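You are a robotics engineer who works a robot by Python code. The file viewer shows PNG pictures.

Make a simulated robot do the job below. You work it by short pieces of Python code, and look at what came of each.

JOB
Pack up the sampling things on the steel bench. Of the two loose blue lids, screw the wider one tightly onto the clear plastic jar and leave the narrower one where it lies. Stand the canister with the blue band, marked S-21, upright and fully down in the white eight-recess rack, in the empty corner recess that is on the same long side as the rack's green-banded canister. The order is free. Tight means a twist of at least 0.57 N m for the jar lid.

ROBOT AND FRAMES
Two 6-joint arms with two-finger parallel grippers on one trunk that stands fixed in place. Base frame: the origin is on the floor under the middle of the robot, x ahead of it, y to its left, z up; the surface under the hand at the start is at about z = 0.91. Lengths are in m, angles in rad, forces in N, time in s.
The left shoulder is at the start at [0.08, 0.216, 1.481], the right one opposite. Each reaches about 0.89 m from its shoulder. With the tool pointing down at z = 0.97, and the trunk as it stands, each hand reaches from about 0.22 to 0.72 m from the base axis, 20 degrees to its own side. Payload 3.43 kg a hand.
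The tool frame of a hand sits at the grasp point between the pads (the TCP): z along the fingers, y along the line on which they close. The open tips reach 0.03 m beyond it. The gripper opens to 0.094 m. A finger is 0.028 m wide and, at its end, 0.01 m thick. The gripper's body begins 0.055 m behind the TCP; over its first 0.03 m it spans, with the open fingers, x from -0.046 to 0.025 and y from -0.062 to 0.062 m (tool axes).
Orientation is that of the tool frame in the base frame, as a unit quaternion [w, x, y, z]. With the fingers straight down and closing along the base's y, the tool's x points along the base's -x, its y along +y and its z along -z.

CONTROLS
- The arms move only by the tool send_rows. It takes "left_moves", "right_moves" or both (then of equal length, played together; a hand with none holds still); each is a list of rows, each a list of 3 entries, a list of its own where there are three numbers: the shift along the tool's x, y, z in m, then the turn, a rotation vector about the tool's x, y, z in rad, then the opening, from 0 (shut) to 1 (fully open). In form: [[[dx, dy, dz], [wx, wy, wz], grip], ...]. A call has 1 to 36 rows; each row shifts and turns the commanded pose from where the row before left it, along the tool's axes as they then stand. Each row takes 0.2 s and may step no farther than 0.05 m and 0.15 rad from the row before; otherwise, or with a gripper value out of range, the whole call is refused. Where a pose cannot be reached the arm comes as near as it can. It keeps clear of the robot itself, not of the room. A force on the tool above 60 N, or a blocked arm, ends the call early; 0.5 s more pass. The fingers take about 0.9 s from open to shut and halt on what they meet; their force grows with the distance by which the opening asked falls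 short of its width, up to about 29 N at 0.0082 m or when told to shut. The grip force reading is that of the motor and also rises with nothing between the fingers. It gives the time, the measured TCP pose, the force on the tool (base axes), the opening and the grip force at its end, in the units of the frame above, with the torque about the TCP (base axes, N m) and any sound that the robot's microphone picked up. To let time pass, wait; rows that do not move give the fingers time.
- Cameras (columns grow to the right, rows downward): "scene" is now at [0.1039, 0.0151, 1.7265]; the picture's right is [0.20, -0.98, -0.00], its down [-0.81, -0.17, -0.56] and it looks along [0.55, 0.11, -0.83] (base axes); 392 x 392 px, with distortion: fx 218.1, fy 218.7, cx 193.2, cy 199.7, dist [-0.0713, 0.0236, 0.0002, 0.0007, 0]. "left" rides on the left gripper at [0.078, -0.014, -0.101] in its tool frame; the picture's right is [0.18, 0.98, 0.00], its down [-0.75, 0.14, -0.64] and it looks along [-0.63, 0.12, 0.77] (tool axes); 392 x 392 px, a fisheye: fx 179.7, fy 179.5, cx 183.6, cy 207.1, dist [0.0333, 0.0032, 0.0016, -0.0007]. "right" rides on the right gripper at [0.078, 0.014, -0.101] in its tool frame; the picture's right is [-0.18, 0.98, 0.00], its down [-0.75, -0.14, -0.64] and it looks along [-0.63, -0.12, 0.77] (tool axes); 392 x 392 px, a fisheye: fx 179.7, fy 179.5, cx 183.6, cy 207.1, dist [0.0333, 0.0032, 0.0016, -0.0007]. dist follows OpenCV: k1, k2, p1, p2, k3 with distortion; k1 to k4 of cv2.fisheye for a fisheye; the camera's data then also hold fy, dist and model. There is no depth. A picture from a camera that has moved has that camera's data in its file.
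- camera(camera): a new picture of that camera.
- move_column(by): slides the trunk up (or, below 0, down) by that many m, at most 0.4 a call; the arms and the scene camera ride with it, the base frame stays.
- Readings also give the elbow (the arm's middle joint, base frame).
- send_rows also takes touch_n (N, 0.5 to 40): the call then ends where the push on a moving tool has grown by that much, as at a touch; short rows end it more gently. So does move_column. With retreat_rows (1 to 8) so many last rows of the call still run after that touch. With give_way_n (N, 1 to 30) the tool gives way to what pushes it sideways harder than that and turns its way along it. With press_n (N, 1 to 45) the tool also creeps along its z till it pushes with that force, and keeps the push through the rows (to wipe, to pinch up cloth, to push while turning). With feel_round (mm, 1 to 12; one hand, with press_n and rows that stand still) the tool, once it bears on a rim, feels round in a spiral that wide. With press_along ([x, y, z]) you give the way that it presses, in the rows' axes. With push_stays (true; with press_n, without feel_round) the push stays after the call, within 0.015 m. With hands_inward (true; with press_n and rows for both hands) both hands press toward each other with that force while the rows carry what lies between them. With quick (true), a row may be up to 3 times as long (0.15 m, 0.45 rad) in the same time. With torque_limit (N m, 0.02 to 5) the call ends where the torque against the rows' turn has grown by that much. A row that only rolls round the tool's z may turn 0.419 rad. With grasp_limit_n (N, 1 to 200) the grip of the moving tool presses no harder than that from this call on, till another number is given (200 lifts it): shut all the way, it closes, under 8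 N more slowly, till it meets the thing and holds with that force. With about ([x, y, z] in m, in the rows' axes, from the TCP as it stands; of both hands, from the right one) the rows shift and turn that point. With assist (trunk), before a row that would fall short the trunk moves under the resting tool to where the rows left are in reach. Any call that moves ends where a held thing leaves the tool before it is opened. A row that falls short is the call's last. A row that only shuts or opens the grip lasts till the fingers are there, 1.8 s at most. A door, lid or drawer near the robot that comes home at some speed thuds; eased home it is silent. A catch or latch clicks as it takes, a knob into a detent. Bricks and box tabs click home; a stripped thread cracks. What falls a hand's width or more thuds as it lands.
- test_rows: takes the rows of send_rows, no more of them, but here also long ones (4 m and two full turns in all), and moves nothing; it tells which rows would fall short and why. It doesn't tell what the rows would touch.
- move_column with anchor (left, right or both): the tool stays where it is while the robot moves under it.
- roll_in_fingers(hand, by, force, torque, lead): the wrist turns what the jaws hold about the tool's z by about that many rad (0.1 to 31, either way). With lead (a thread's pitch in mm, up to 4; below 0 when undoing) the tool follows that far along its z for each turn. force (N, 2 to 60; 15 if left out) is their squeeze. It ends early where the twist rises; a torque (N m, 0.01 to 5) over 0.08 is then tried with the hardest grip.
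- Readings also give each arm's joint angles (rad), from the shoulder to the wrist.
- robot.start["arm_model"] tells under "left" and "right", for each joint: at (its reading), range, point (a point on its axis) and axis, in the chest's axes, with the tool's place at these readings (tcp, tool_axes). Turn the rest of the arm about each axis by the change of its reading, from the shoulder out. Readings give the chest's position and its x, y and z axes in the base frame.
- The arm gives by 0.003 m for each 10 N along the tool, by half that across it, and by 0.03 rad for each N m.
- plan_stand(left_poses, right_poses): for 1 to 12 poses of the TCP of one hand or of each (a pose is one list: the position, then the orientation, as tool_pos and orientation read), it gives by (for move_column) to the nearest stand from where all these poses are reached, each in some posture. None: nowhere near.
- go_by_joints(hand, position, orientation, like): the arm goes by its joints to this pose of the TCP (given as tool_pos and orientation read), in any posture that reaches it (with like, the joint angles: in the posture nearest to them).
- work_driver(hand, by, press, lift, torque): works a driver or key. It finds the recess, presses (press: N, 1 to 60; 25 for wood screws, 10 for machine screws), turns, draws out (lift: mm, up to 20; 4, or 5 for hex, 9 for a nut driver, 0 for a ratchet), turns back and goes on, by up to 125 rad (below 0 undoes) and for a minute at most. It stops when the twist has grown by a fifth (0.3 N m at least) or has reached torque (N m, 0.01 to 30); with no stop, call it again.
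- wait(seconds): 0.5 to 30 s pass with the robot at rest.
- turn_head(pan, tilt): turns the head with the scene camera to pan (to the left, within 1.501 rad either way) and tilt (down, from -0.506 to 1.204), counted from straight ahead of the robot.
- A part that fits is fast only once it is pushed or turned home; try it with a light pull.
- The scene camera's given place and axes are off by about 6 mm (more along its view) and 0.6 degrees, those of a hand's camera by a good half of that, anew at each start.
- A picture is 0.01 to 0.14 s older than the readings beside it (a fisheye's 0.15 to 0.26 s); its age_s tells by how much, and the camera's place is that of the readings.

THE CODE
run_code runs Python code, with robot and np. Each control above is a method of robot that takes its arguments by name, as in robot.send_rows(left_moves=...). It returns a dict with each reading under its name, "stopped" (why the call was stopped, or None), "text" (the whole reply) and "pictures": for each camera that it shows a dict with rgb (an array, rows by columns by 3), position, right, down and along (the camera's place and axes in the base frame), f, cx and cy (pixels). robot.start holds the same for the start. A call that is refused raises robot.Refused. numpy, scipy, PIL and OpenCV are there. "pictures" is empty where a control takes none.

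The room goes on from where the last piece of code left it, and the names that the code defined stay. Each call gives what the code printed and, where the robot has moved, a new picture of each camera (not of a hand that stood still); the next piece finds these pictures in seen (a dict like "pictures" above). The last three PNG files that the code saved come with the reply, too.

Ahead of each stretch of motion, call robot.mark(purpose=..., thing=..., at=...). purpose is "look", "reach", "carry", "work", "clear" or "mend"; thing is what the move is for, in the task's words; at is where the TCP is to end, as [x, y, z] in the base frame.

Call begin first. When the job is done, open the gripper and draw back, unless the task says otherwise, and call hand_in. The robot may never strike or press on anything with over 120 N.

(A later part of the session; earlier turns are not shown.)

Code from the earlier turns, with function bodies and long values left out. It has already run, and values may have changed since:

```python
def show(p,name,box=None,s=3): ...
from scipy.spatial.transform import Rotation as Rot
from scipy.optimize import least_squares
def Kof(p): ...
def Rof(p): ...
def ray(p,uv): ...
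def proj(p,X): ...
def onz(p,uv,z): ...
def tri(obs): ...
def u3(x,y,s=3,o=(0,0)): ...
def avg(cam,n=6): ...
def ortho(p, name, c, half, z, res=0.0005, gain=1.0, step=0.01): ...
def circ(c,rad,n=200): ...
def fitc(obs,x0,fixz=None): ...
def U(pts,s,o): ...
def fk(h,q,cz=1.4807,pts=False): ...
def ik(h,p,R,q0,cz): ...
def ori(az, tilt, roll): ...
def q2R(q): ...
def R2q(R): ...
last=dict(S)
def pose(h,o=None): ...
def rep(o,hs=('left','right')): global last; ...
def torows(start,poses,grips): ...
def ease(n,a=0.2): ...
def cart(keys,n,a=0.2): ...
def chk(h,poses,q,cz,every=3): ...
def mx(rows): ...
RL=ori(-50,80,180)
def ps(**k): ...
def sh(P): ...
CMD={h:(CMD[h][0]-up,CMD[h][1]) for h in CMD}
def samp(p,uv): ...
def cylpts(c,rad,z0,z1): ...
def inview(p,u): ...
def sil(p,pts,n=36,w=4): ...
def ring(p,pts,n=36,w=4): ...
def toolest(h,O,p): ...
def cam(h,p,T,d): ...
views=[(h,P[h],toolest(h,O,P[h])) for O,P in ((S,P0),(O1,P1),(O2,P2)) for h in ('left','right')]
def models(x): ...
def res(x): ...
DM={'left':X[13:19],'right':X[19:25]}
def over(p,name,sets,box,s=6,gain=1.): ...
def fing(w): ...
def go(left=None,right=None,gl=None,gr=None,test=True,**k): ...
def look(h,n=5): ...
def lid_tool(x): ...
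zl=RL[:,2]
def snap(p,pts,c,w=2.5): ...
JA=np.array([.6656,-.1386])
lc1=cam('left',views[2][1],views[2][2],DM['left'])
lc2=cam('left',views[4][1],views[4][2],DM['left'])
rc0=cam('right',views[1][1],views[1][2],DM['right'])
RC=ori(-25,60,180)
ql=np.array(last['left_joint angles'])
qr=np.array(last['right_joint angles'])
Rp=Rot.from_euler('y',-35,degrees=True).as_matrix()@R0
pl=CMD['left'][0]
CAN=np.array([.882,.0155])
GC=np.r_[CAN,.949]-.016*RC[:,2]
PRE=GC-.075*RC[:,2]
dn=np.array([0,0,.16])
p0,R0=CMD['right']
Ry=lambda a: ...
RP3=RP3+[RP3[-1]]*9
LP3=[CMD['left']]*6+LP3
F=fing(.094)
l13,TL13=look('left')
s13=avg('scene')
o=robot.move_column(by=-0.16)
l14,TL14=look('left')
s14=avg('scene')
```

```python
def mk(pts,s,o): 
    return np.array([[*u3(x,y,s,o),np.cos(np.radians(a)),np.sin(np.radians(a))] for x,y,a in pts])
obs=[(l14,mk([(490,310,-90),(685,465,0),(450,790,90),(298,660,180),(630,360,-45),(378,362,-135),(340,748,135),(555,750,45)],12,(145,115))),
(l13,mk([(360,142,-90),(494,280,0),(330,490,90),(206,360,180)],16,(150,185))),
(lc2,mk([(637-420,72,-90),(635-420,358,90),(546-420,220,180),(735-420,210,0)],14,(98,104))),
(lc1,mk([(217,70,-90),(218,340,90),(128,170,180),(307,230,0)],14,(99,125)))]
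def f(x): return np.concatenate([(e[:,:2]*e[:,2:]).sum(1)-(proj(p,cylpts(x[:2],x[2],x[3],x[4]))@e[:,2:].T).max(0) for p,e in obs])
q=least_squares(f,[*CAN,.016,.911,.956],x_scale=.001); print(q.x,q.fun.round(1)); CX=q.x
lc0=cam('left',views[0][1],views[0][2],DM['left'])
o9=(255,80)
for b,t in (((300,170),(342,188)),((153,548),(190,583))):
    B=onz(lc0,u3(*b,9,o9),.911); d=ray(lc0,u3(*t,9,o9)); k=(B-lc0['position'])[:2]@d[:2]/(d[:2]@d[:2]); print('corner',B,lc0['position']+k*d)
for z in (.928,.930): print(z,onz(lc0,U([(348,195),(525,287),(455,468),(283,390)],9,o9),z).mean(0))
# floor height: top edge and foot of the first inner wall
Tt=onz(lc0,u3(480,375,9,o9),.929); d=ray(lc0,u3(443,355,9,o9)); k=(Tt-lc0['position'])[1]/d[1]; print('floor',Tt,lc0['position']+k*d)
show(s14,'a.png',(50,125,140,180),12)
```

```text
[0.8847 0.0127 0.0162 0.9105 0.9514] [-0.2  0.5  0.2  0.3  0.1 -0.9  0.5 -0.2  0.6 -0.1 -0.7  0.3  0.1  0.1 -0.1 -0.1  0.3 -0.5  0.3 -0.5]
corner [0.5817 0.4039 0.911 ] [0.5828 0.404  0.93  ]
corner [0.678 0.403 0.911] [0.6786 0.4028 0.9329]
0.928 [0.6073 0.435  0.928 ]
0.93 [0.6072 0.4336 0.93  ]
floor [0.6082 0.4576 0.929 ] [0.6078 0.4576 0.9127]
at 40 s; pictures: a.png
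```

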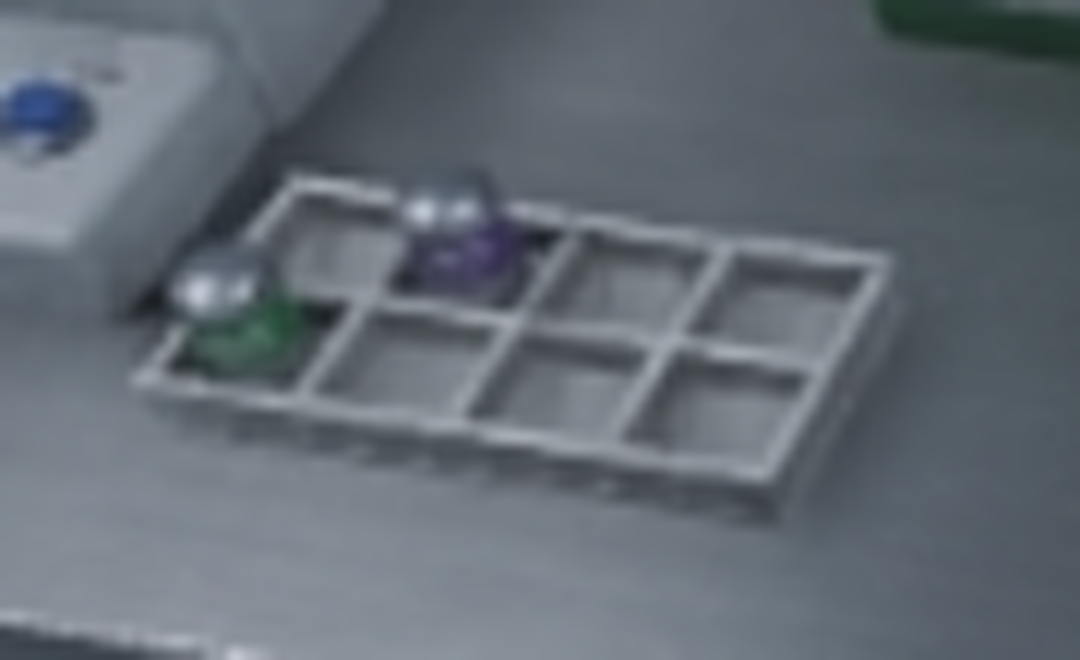

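```python
CAN=CX[:2].copy(); hd=np.array([np.cos(np.radians(-25)),np.sin(np.radians(-25))])
GC=np.r_[CAN-.014*hd,.958]
CMD['left']=(np.array([.8124,.0485,.995]),pose('left')[1])
robot.mark(purpose='reach',thing='canister with the blue band, marked S-21',at=GC.tolist())
o=go(left=cart([CMD['left'],(GC,RC)],9,.35),gl=np.linspace(.68,.58,9))
l15,TL15=look('left'); print(TL15[0],GC)
over(l15,'a.png',[(cylpts(CAN,.016,.9105,.9514)[::4],(255,0,0)),(fing(o['left_width'])@TL15[1].T+TL15[0],(0,255,0))],(125,140,245,260),8,1.2)
```

```text
t 42.2 stopped None chest [-0.0002, -0.0, 1.2614]
left tool_pos=[0.8705 0.0173 0.9566] orientation=[ 0.108  0.847 -0.187  0.486] wrist_force=[ 0.5 -0.3  0. ] torque=[-0.02  0.01 -0.02] width=0.0555 grasp_force=0.1 joint angles=[-0.192  0.995  0.     0.583  0.391 -0.583  2.686]
  > left joints allow a turn about the tool's z of: [5.585, -0.175]
[0.8711 0.018  0.9567] [0.8721 0.0186 0.958 ]
at 42 s; pictures: scene, left, a.png
```

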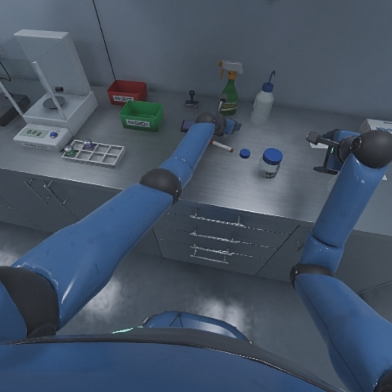

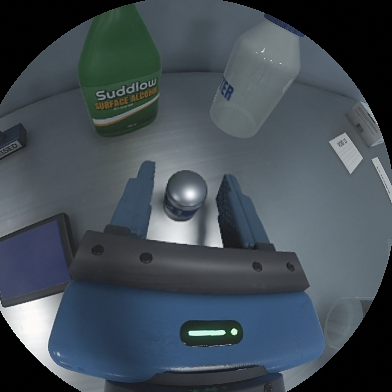

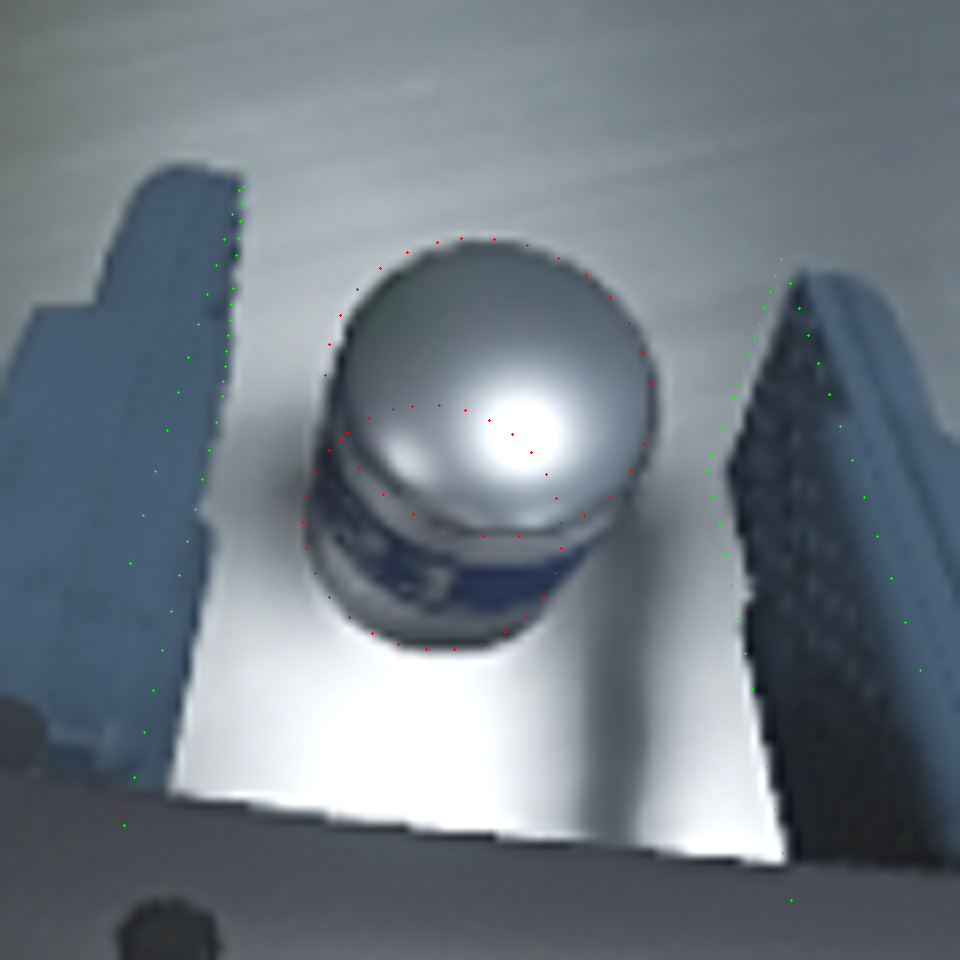

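```python
o=robot.send_rows(left_moves=[[[0,0,0],[0,0,0],0]],grasp_limit_n=18); rep(o,['left'])
l16,TL16=look('left'); print(TL16[0])
pg=(TL15[0]+TL16[0])/2; Rg=TL16[1]
canT=(cylpts(CAN,.016,.9105,.9514)-pg)@Rg; cb=Rg.T@(np.r_[CAN,.9105]-pg); print(cb)
over(l16,'a.png',[(canT[::4]@Rg.T+TL16[0],(255,0,0))],(125,140,245,260),8,1.2)
Rz=lambda a: Rot.from_euler('z',a,degrees=True).as_matrix()
RK=Rz(25)@Rg; REC=np.array([.6072,.434]); GK=np.r_[REC,.914]-RK@cb
CMD['left']=(pg,Rg)
LP4=cart([CMD['left'],(pg+[-.003,.002,.02],Rg),(pg+[-.06,.07,.06],Rz(5)@Rg),(GK+[.04,-.07,.06],Rz(21)@Rg),(GK+[0,0,.036],RK)],20,.3)
chk('left',LP4,o['left_joint angles'],1.2614); print(robot.test_rows(left_moves=torows(CMD['left'],LP4,0))['text'],mx(torows(CMD['left'],LP4,0)))
```

```text
t 43.8 stopped None chest [-0.0004, 0.0001, 1.2614]
left tool_pos=[0.8708 0.0177 0.9567] orientation=[ 0.108  0.847 -0.187  0.486] wrist_force=[ 0.3 -0.8  1.7] torque=[-0.03  0.01  0.01] width=0.0322 grasp_force=16.9 joint angles=[-0.192  1.     0.     0.574  0.394 -0.579  2.683]
  > left joints allow a turn about the tool's z of: [5.585, -0.175]
[0.8714 0.0185 0.9568]
[-0.0326 -0.0008  0.0359]
0 [0.8704 0.0186 0.9655] q [-0.19  0.99  0.    0.62  0.38 -0.61  2.7 ] e 0.0 cam [0.827 0.039 1.084] elb [0.397 0.154 1.094]
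3 [0.8465 0.044  1.0025] q [-0.17  0.85  0.    1.    0.27 -0.84  2.85] e 0.0 cam [0.802 0.063 1.121] elb [0.373 0.166 1.051]
6 [0.7852 0.1237 1.0178] q [-0.07  0.64  0.    1.46  0.24 -1.08  2.91] e 0.0 cam [0.74  0.139 1.136] elb [0.325 0.198 0.993]
9 [0.7284 0.2079 1.0194] q [ 0.07  0.49  0.    1.74  0.27 -1.21  2.9 ] e 0.0 cam [0.682 0.219 1.138] elb [0.282 0.229 0.959]
12 [0.6735 0.2957 1.0201] q [ 0.24  0.38  0.    1.92  0.34 -1.31  2.85] e 0.0 cam [0.626 0.303 1.138] elb [0.244 0.257 0.939]
15 [0.6233 0.379  1.0184] q [ 0.44  0.32  0.    2.01  0.43 -1.37  2.78] e 0.0 cam [0.575 0.382 1.137] elb [0.215 0.28  0.93 ]
18 [0.5962 0.4268 0.9991] q [ 0.56  0.28  0.    2.    0.5  -1.34  2.71] e 0.0 cam [0.548 0.427 1.117] elb [0.195 0.288 0.924]
19 [0.5926 0.4333 0.9963] q [ 0.58  0.27  0.    2.    0.51 -1.34  2.7 ] e 0.0 cam [0.545 0.434 1.115] elb [0.192 0.289 0.923]
every row is in reach (np.float64(0.03560298483538342), np.float64(0.029777979260299802))
at 44 s; pictures: scene, left, a.png
```

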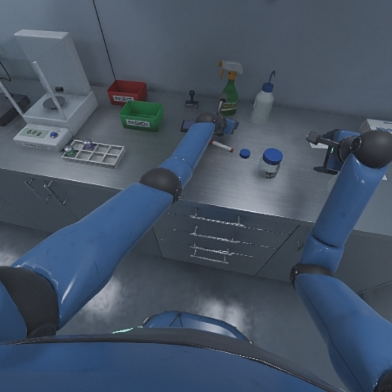

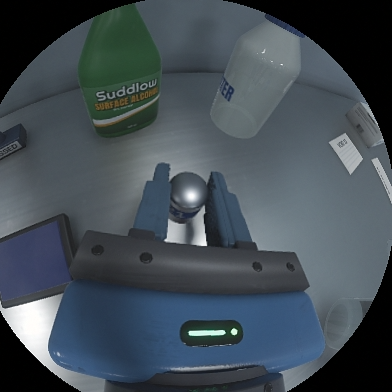

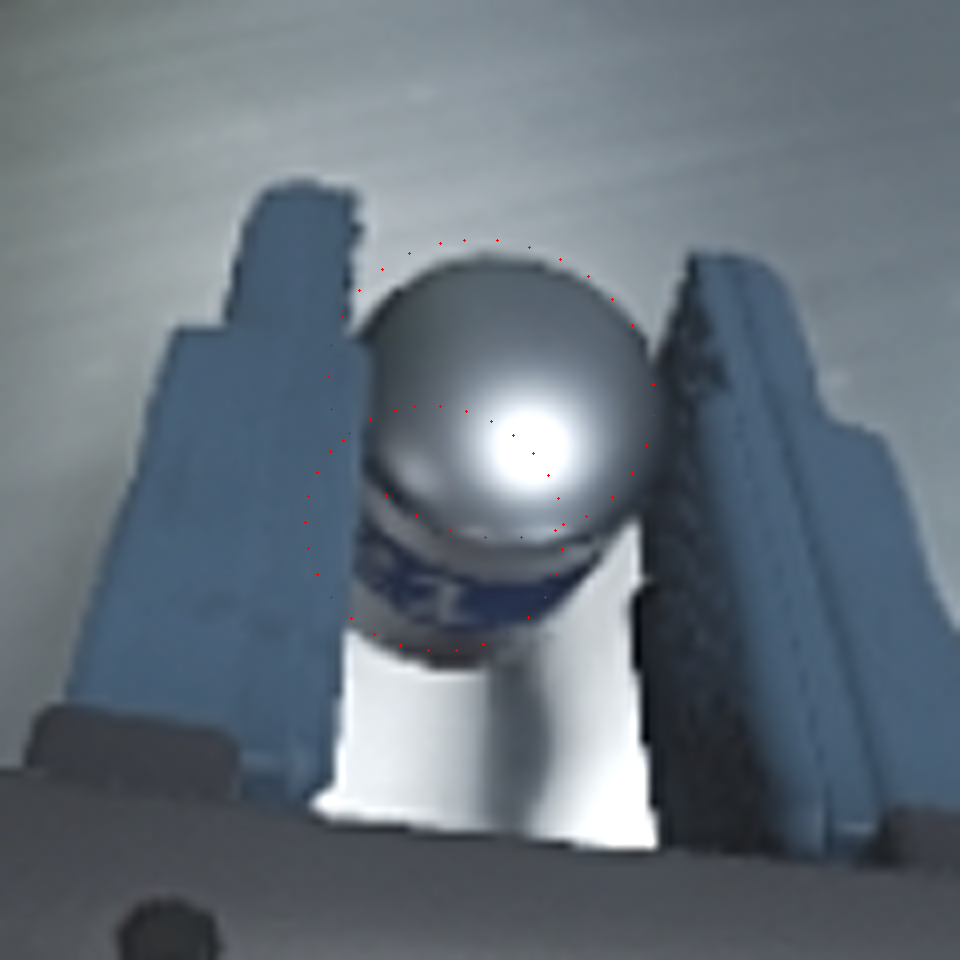

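```python
C2=CAN-.002*hd; cb=Rg.T@(np.r_[C2,.9105]-pg); cb[1]=0; c2=pg+Rg@cb
canT=(cylpts(c2,.016,.9105,.9514)-pg)@Rg
GK=np.r_[REC,.914]-RK@cb
LP4=cart([CMD['left'],(pg+[-.003,.002,.02],Rg),(pg+[-.06,.07,.06],Rz(4)@Rg),(GK+[.04,-.07,.06],Rz(21)@Rg),(GK+[0,0,.036],RK)],20,.3)
robot.mark(purpose='carry',thing='canister with the blue band, marked S-21',at=GK.tolist())
o=go(left=LP4,gl=0)
l17,TL17=look('left'); s17=avg('scene'); print(TL17[0],GK)
def rect(c,a,b,z): 
    t=np.linspace(-1,1,15); return np.array([[c[0]+a*u,c[1]+b*v,z] for u in t for v in (-1,1)]+[[c[0]+a*v,c[1]+b*u,z] for u in t for v in (-1,1)])
over(l17,'a.png',[(canT[::4]@TL17[1].T+TL17[0],(255,0,0)),(rect(REC,.0235,.0268,.93),(0,255,0))],(60,110,260,270),6,1.1)
ortho(l17,'b.png',(0.63,0.48),0.125,0.930,res=0.00025)
show(s17,'c.png',(50,100,160,200),9)
```

```text
t 48.3 stopped None chest [-0.0004, 0.0002, 1.2614]
left tool_pos=[0.5935 0.434  0.9982] orientation=[-0.001  0.867  0.002  0.498] wrist_force=[-0.6 -0.3  0.6] torque=[ 0.05 -0.01  0.02] width=0.0322 grasp_force=17.5 joint angles=[ 0.574  0.278  0.     2.002  0.499 -1.344  2.709]
  > left joints allow a turn about the tool's z of: [5.585, -0.175]
[0.594  0.4336 0.9983] [0.5946 0.4341 0.9603]
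at 48 s; pictures: scene, left, a.png, b.png, c.png
```

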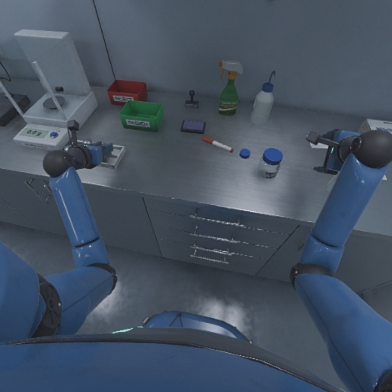

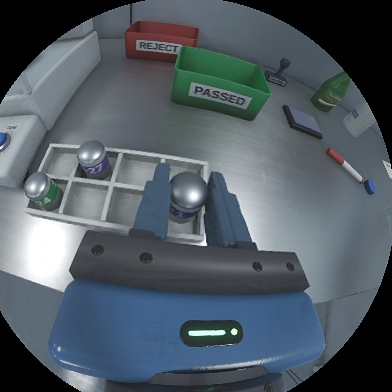

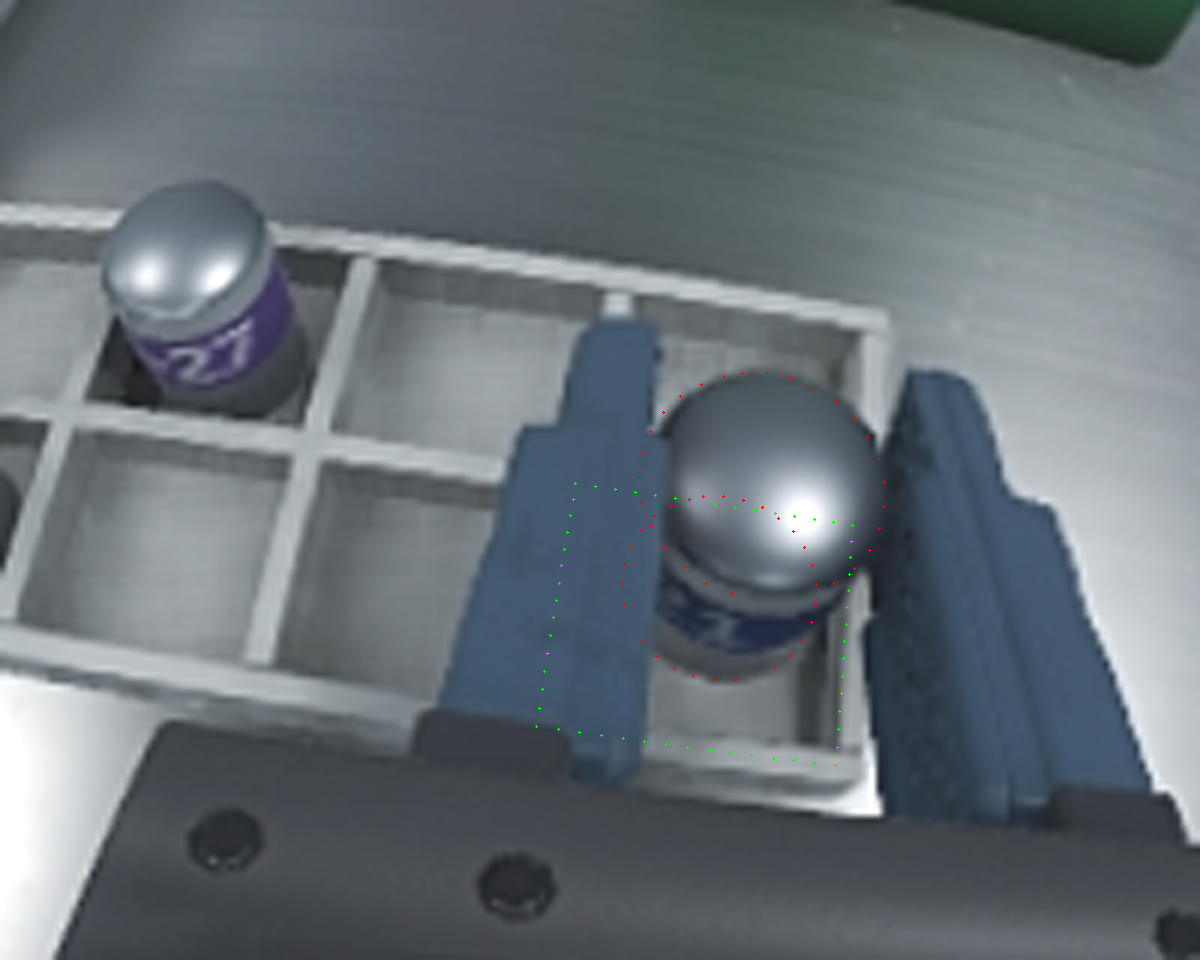

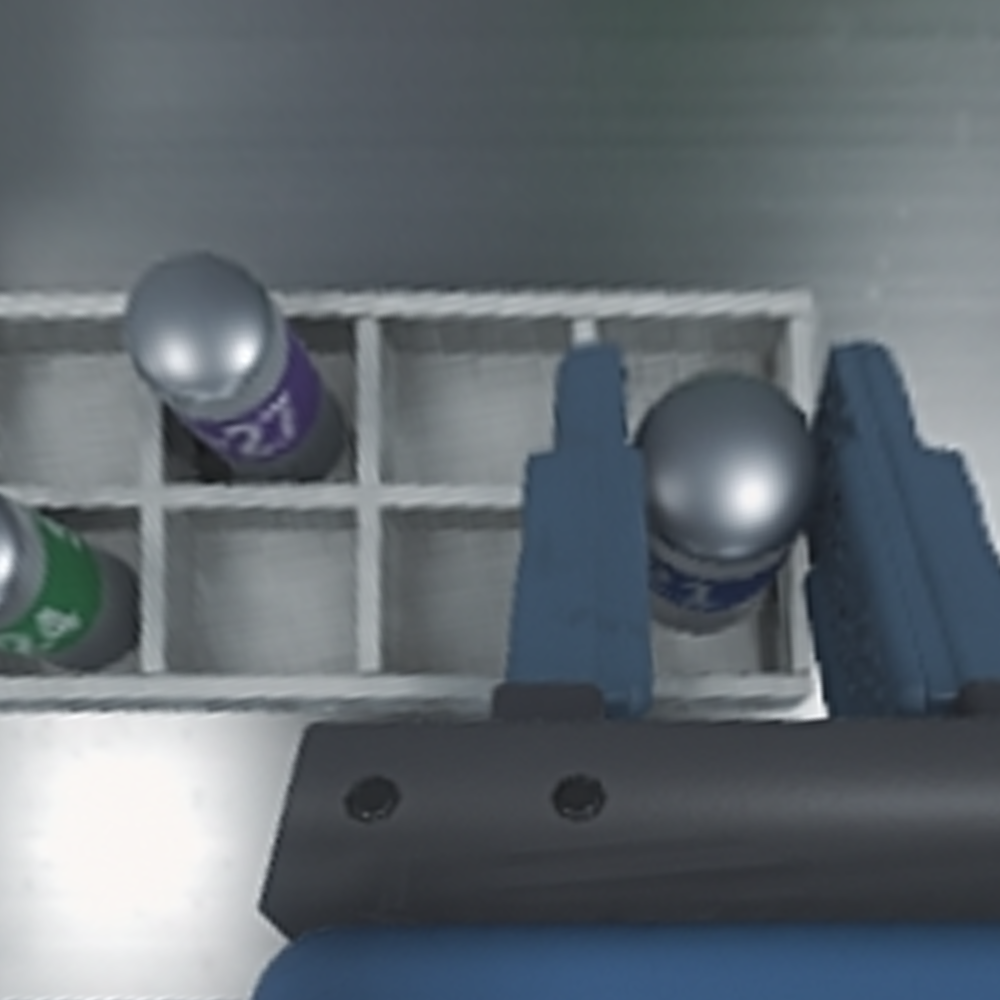

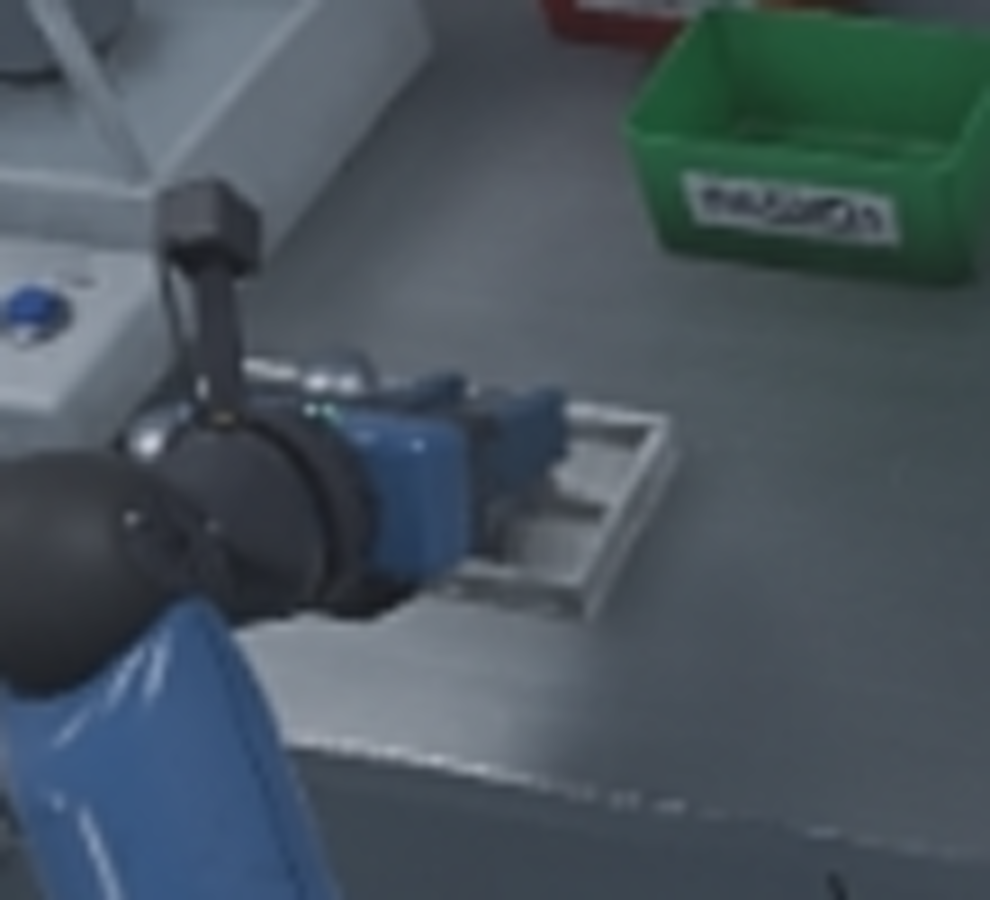

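```python
REC=np.array([.6072,.4322]); GK=np.r_[REC,.914]-RK@cb
CMD['left']=(TL17[0],RK)
zs=[.9935,.9885,.9835,.9785,.9735,.969,.966,.964,.9625,.961,.9595,.958,.9565,.955]
path=[(np.r_[TL17[0][:2]+(GK[:2]-TL17[0][:2])*min(1,(i+1)/3),z],RK) for i,z in enumerate(zs)]
robot.mark(purpose='carry',thing='canister with the blue band, marked S-21',at=GK.tolist())
o=go(left=path,gl=0,touch_n=3)
l18,TL18=look('left'); print(TL18[0],'bottom',TL18[0]+TL18[1]@cb)
over(l18,'a.png',[(canT[::4]@TL18[1].T+TL18[0],(255,0,0)),(rect(REC,.0235,.0268,.93),(0,255,0))],(60,110,260,270),6,1.2)
```

```text
t 51.0 stopped stopped in row 11 (left hand): the force on the tool changed by as much as was asked; the commanded pose now lies on the row's line, as far along as the tool got chest [-0.0004, 0.0001, 1.2614]
left tool_pos=[0.5949 0.4318 0.9625] orientation=[-0.001  0.867  0.002  0.498] wrist_force=[-0.4  0.4  0.2] torque=[ 0.01 -0.03 -0.01] width=0.0322 grasp_force=17.0 joint angles=[ 0.571  0.227  0.     1.948  0.511 -1.253  2.658]
  > left joints allow a turn about the tool's z of: [5.585, -0.349]
  > stopped in row 11 (left hand): the force on the tool changed by as much as was asked; the commanded pose now lies on the row's line, as far along as the tool got
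[0.595  0.4328 0.9625] bottom [0.6076 0.4328 0.9162]
at 51 s; pictures: scene, left, a.png
```

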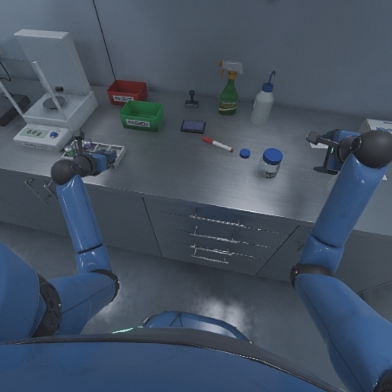

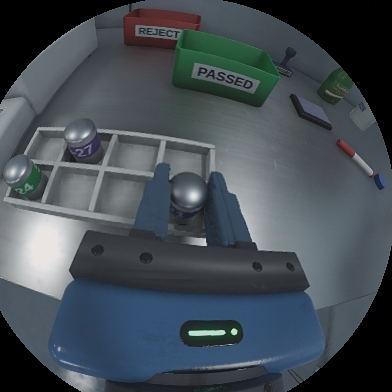

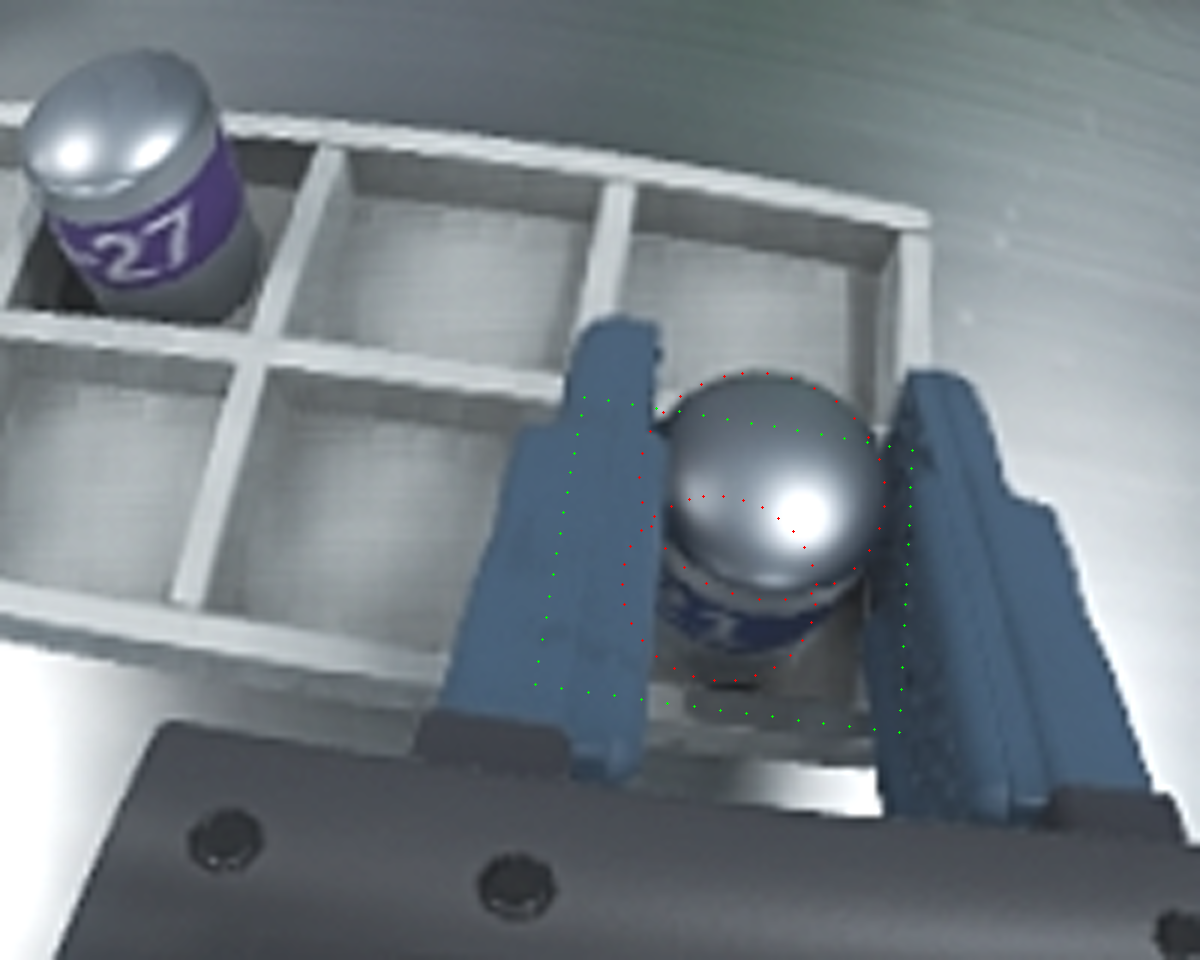

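```python
p,R=pose('left'); CMD['left']=(p,R); end=p-.085*R[:,2]+[0,0,.035]
robot.mark(purpose='clear',thing='canister with the blue band, marked S-21',at=end.tolist())
o=go(left=[(p,R)]+cart([(p,R),(end,R)],8,.35),gl=[.62]+list(np.linspace(.65,1,8)))
l19,TL19=look('left'); s19=avg('scene'); r19,_=look('right')
over(l19,'a.png',[(cylpts(REC,.016,.9155,.9564)[::4],(255,0,0))],(50,100,250,250),6,1.1)
show(s19,'b.png'); show(r19,'c.png',(50,0,170,110),8)
```

```text
t 53.9 stopped None chest [-0.0003, 0.0002, 1.2614]
left tool_pos=[0.5208 0.4326 1.0403] orientation=[-0.003  0.867  0.003  0.499] wrist_force=[-0.3  0.1 -0.4] torque=[0.01 0.01 0.  ] width=0.094 grasp_force=0.1 joint angles=[ 0.686  0.222  0.     2.258  0.574 -1.553  2.744]
  > left joints allow a turn about the tool's z of: [5.76, -0.175]
at 54 s; pictures: scene, left, a.png, b.png, c.png
```

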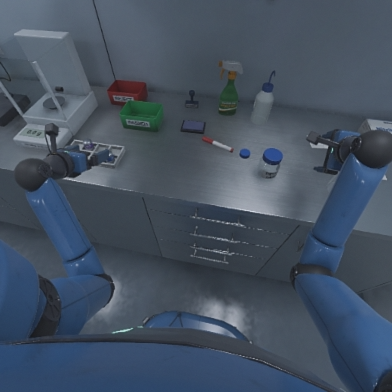

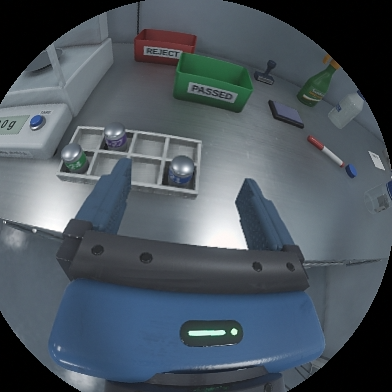

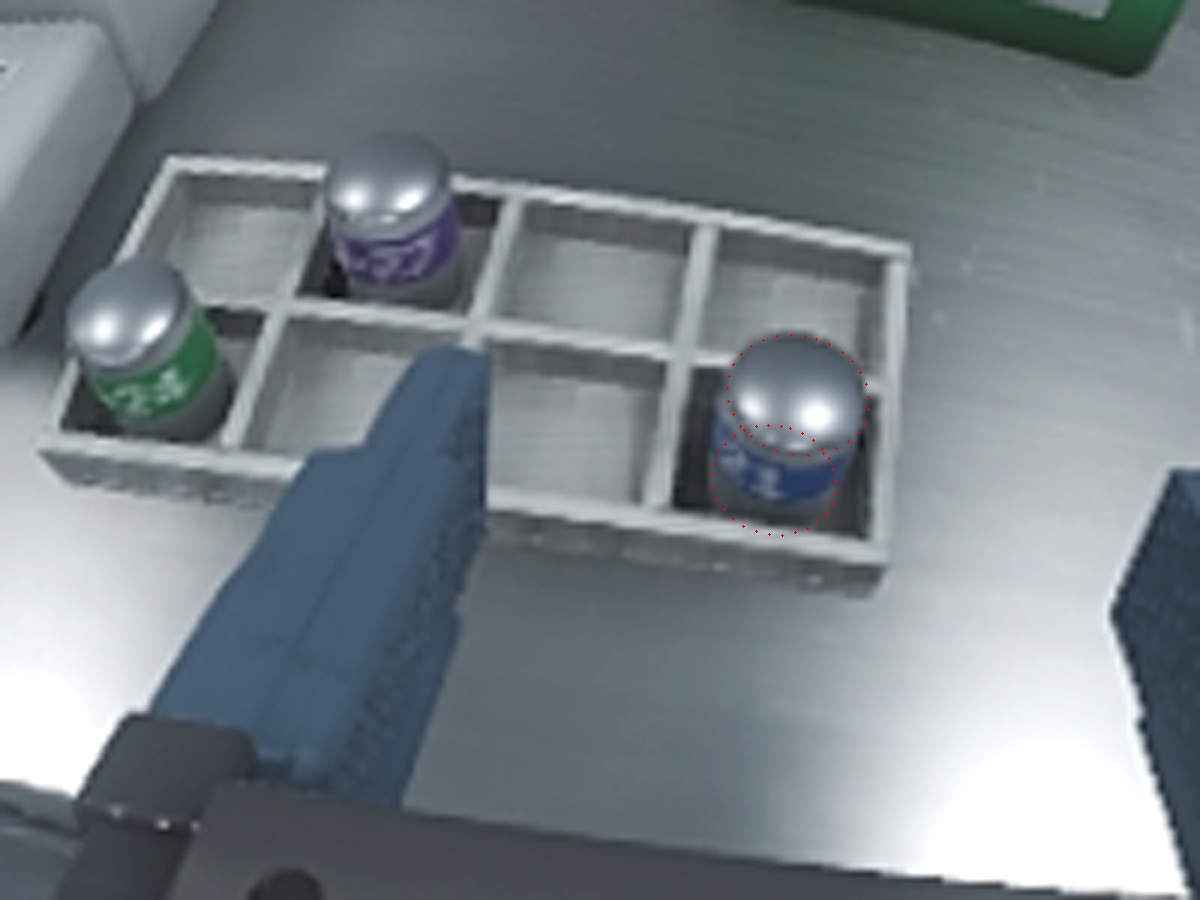

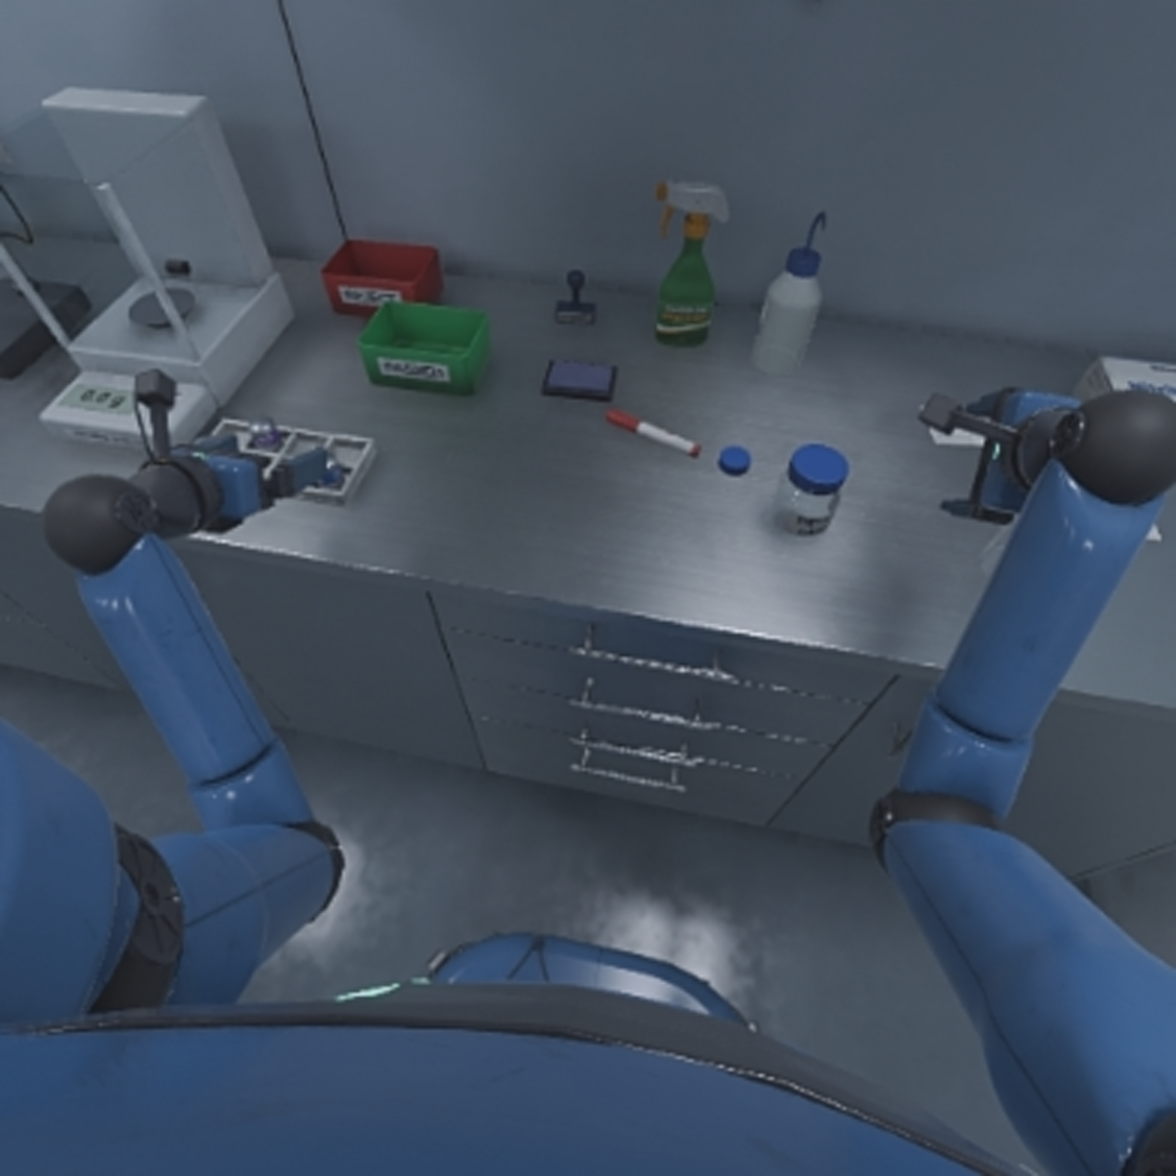

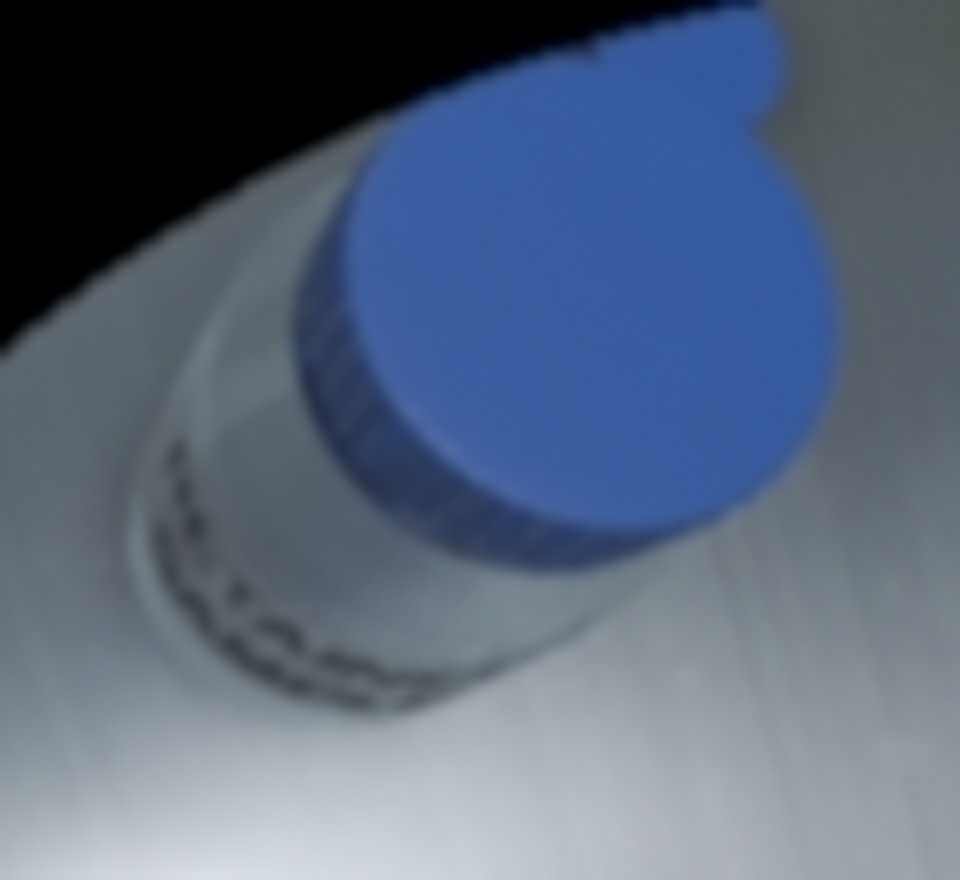

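Request:
hand_in()

```text
Handed in.
```

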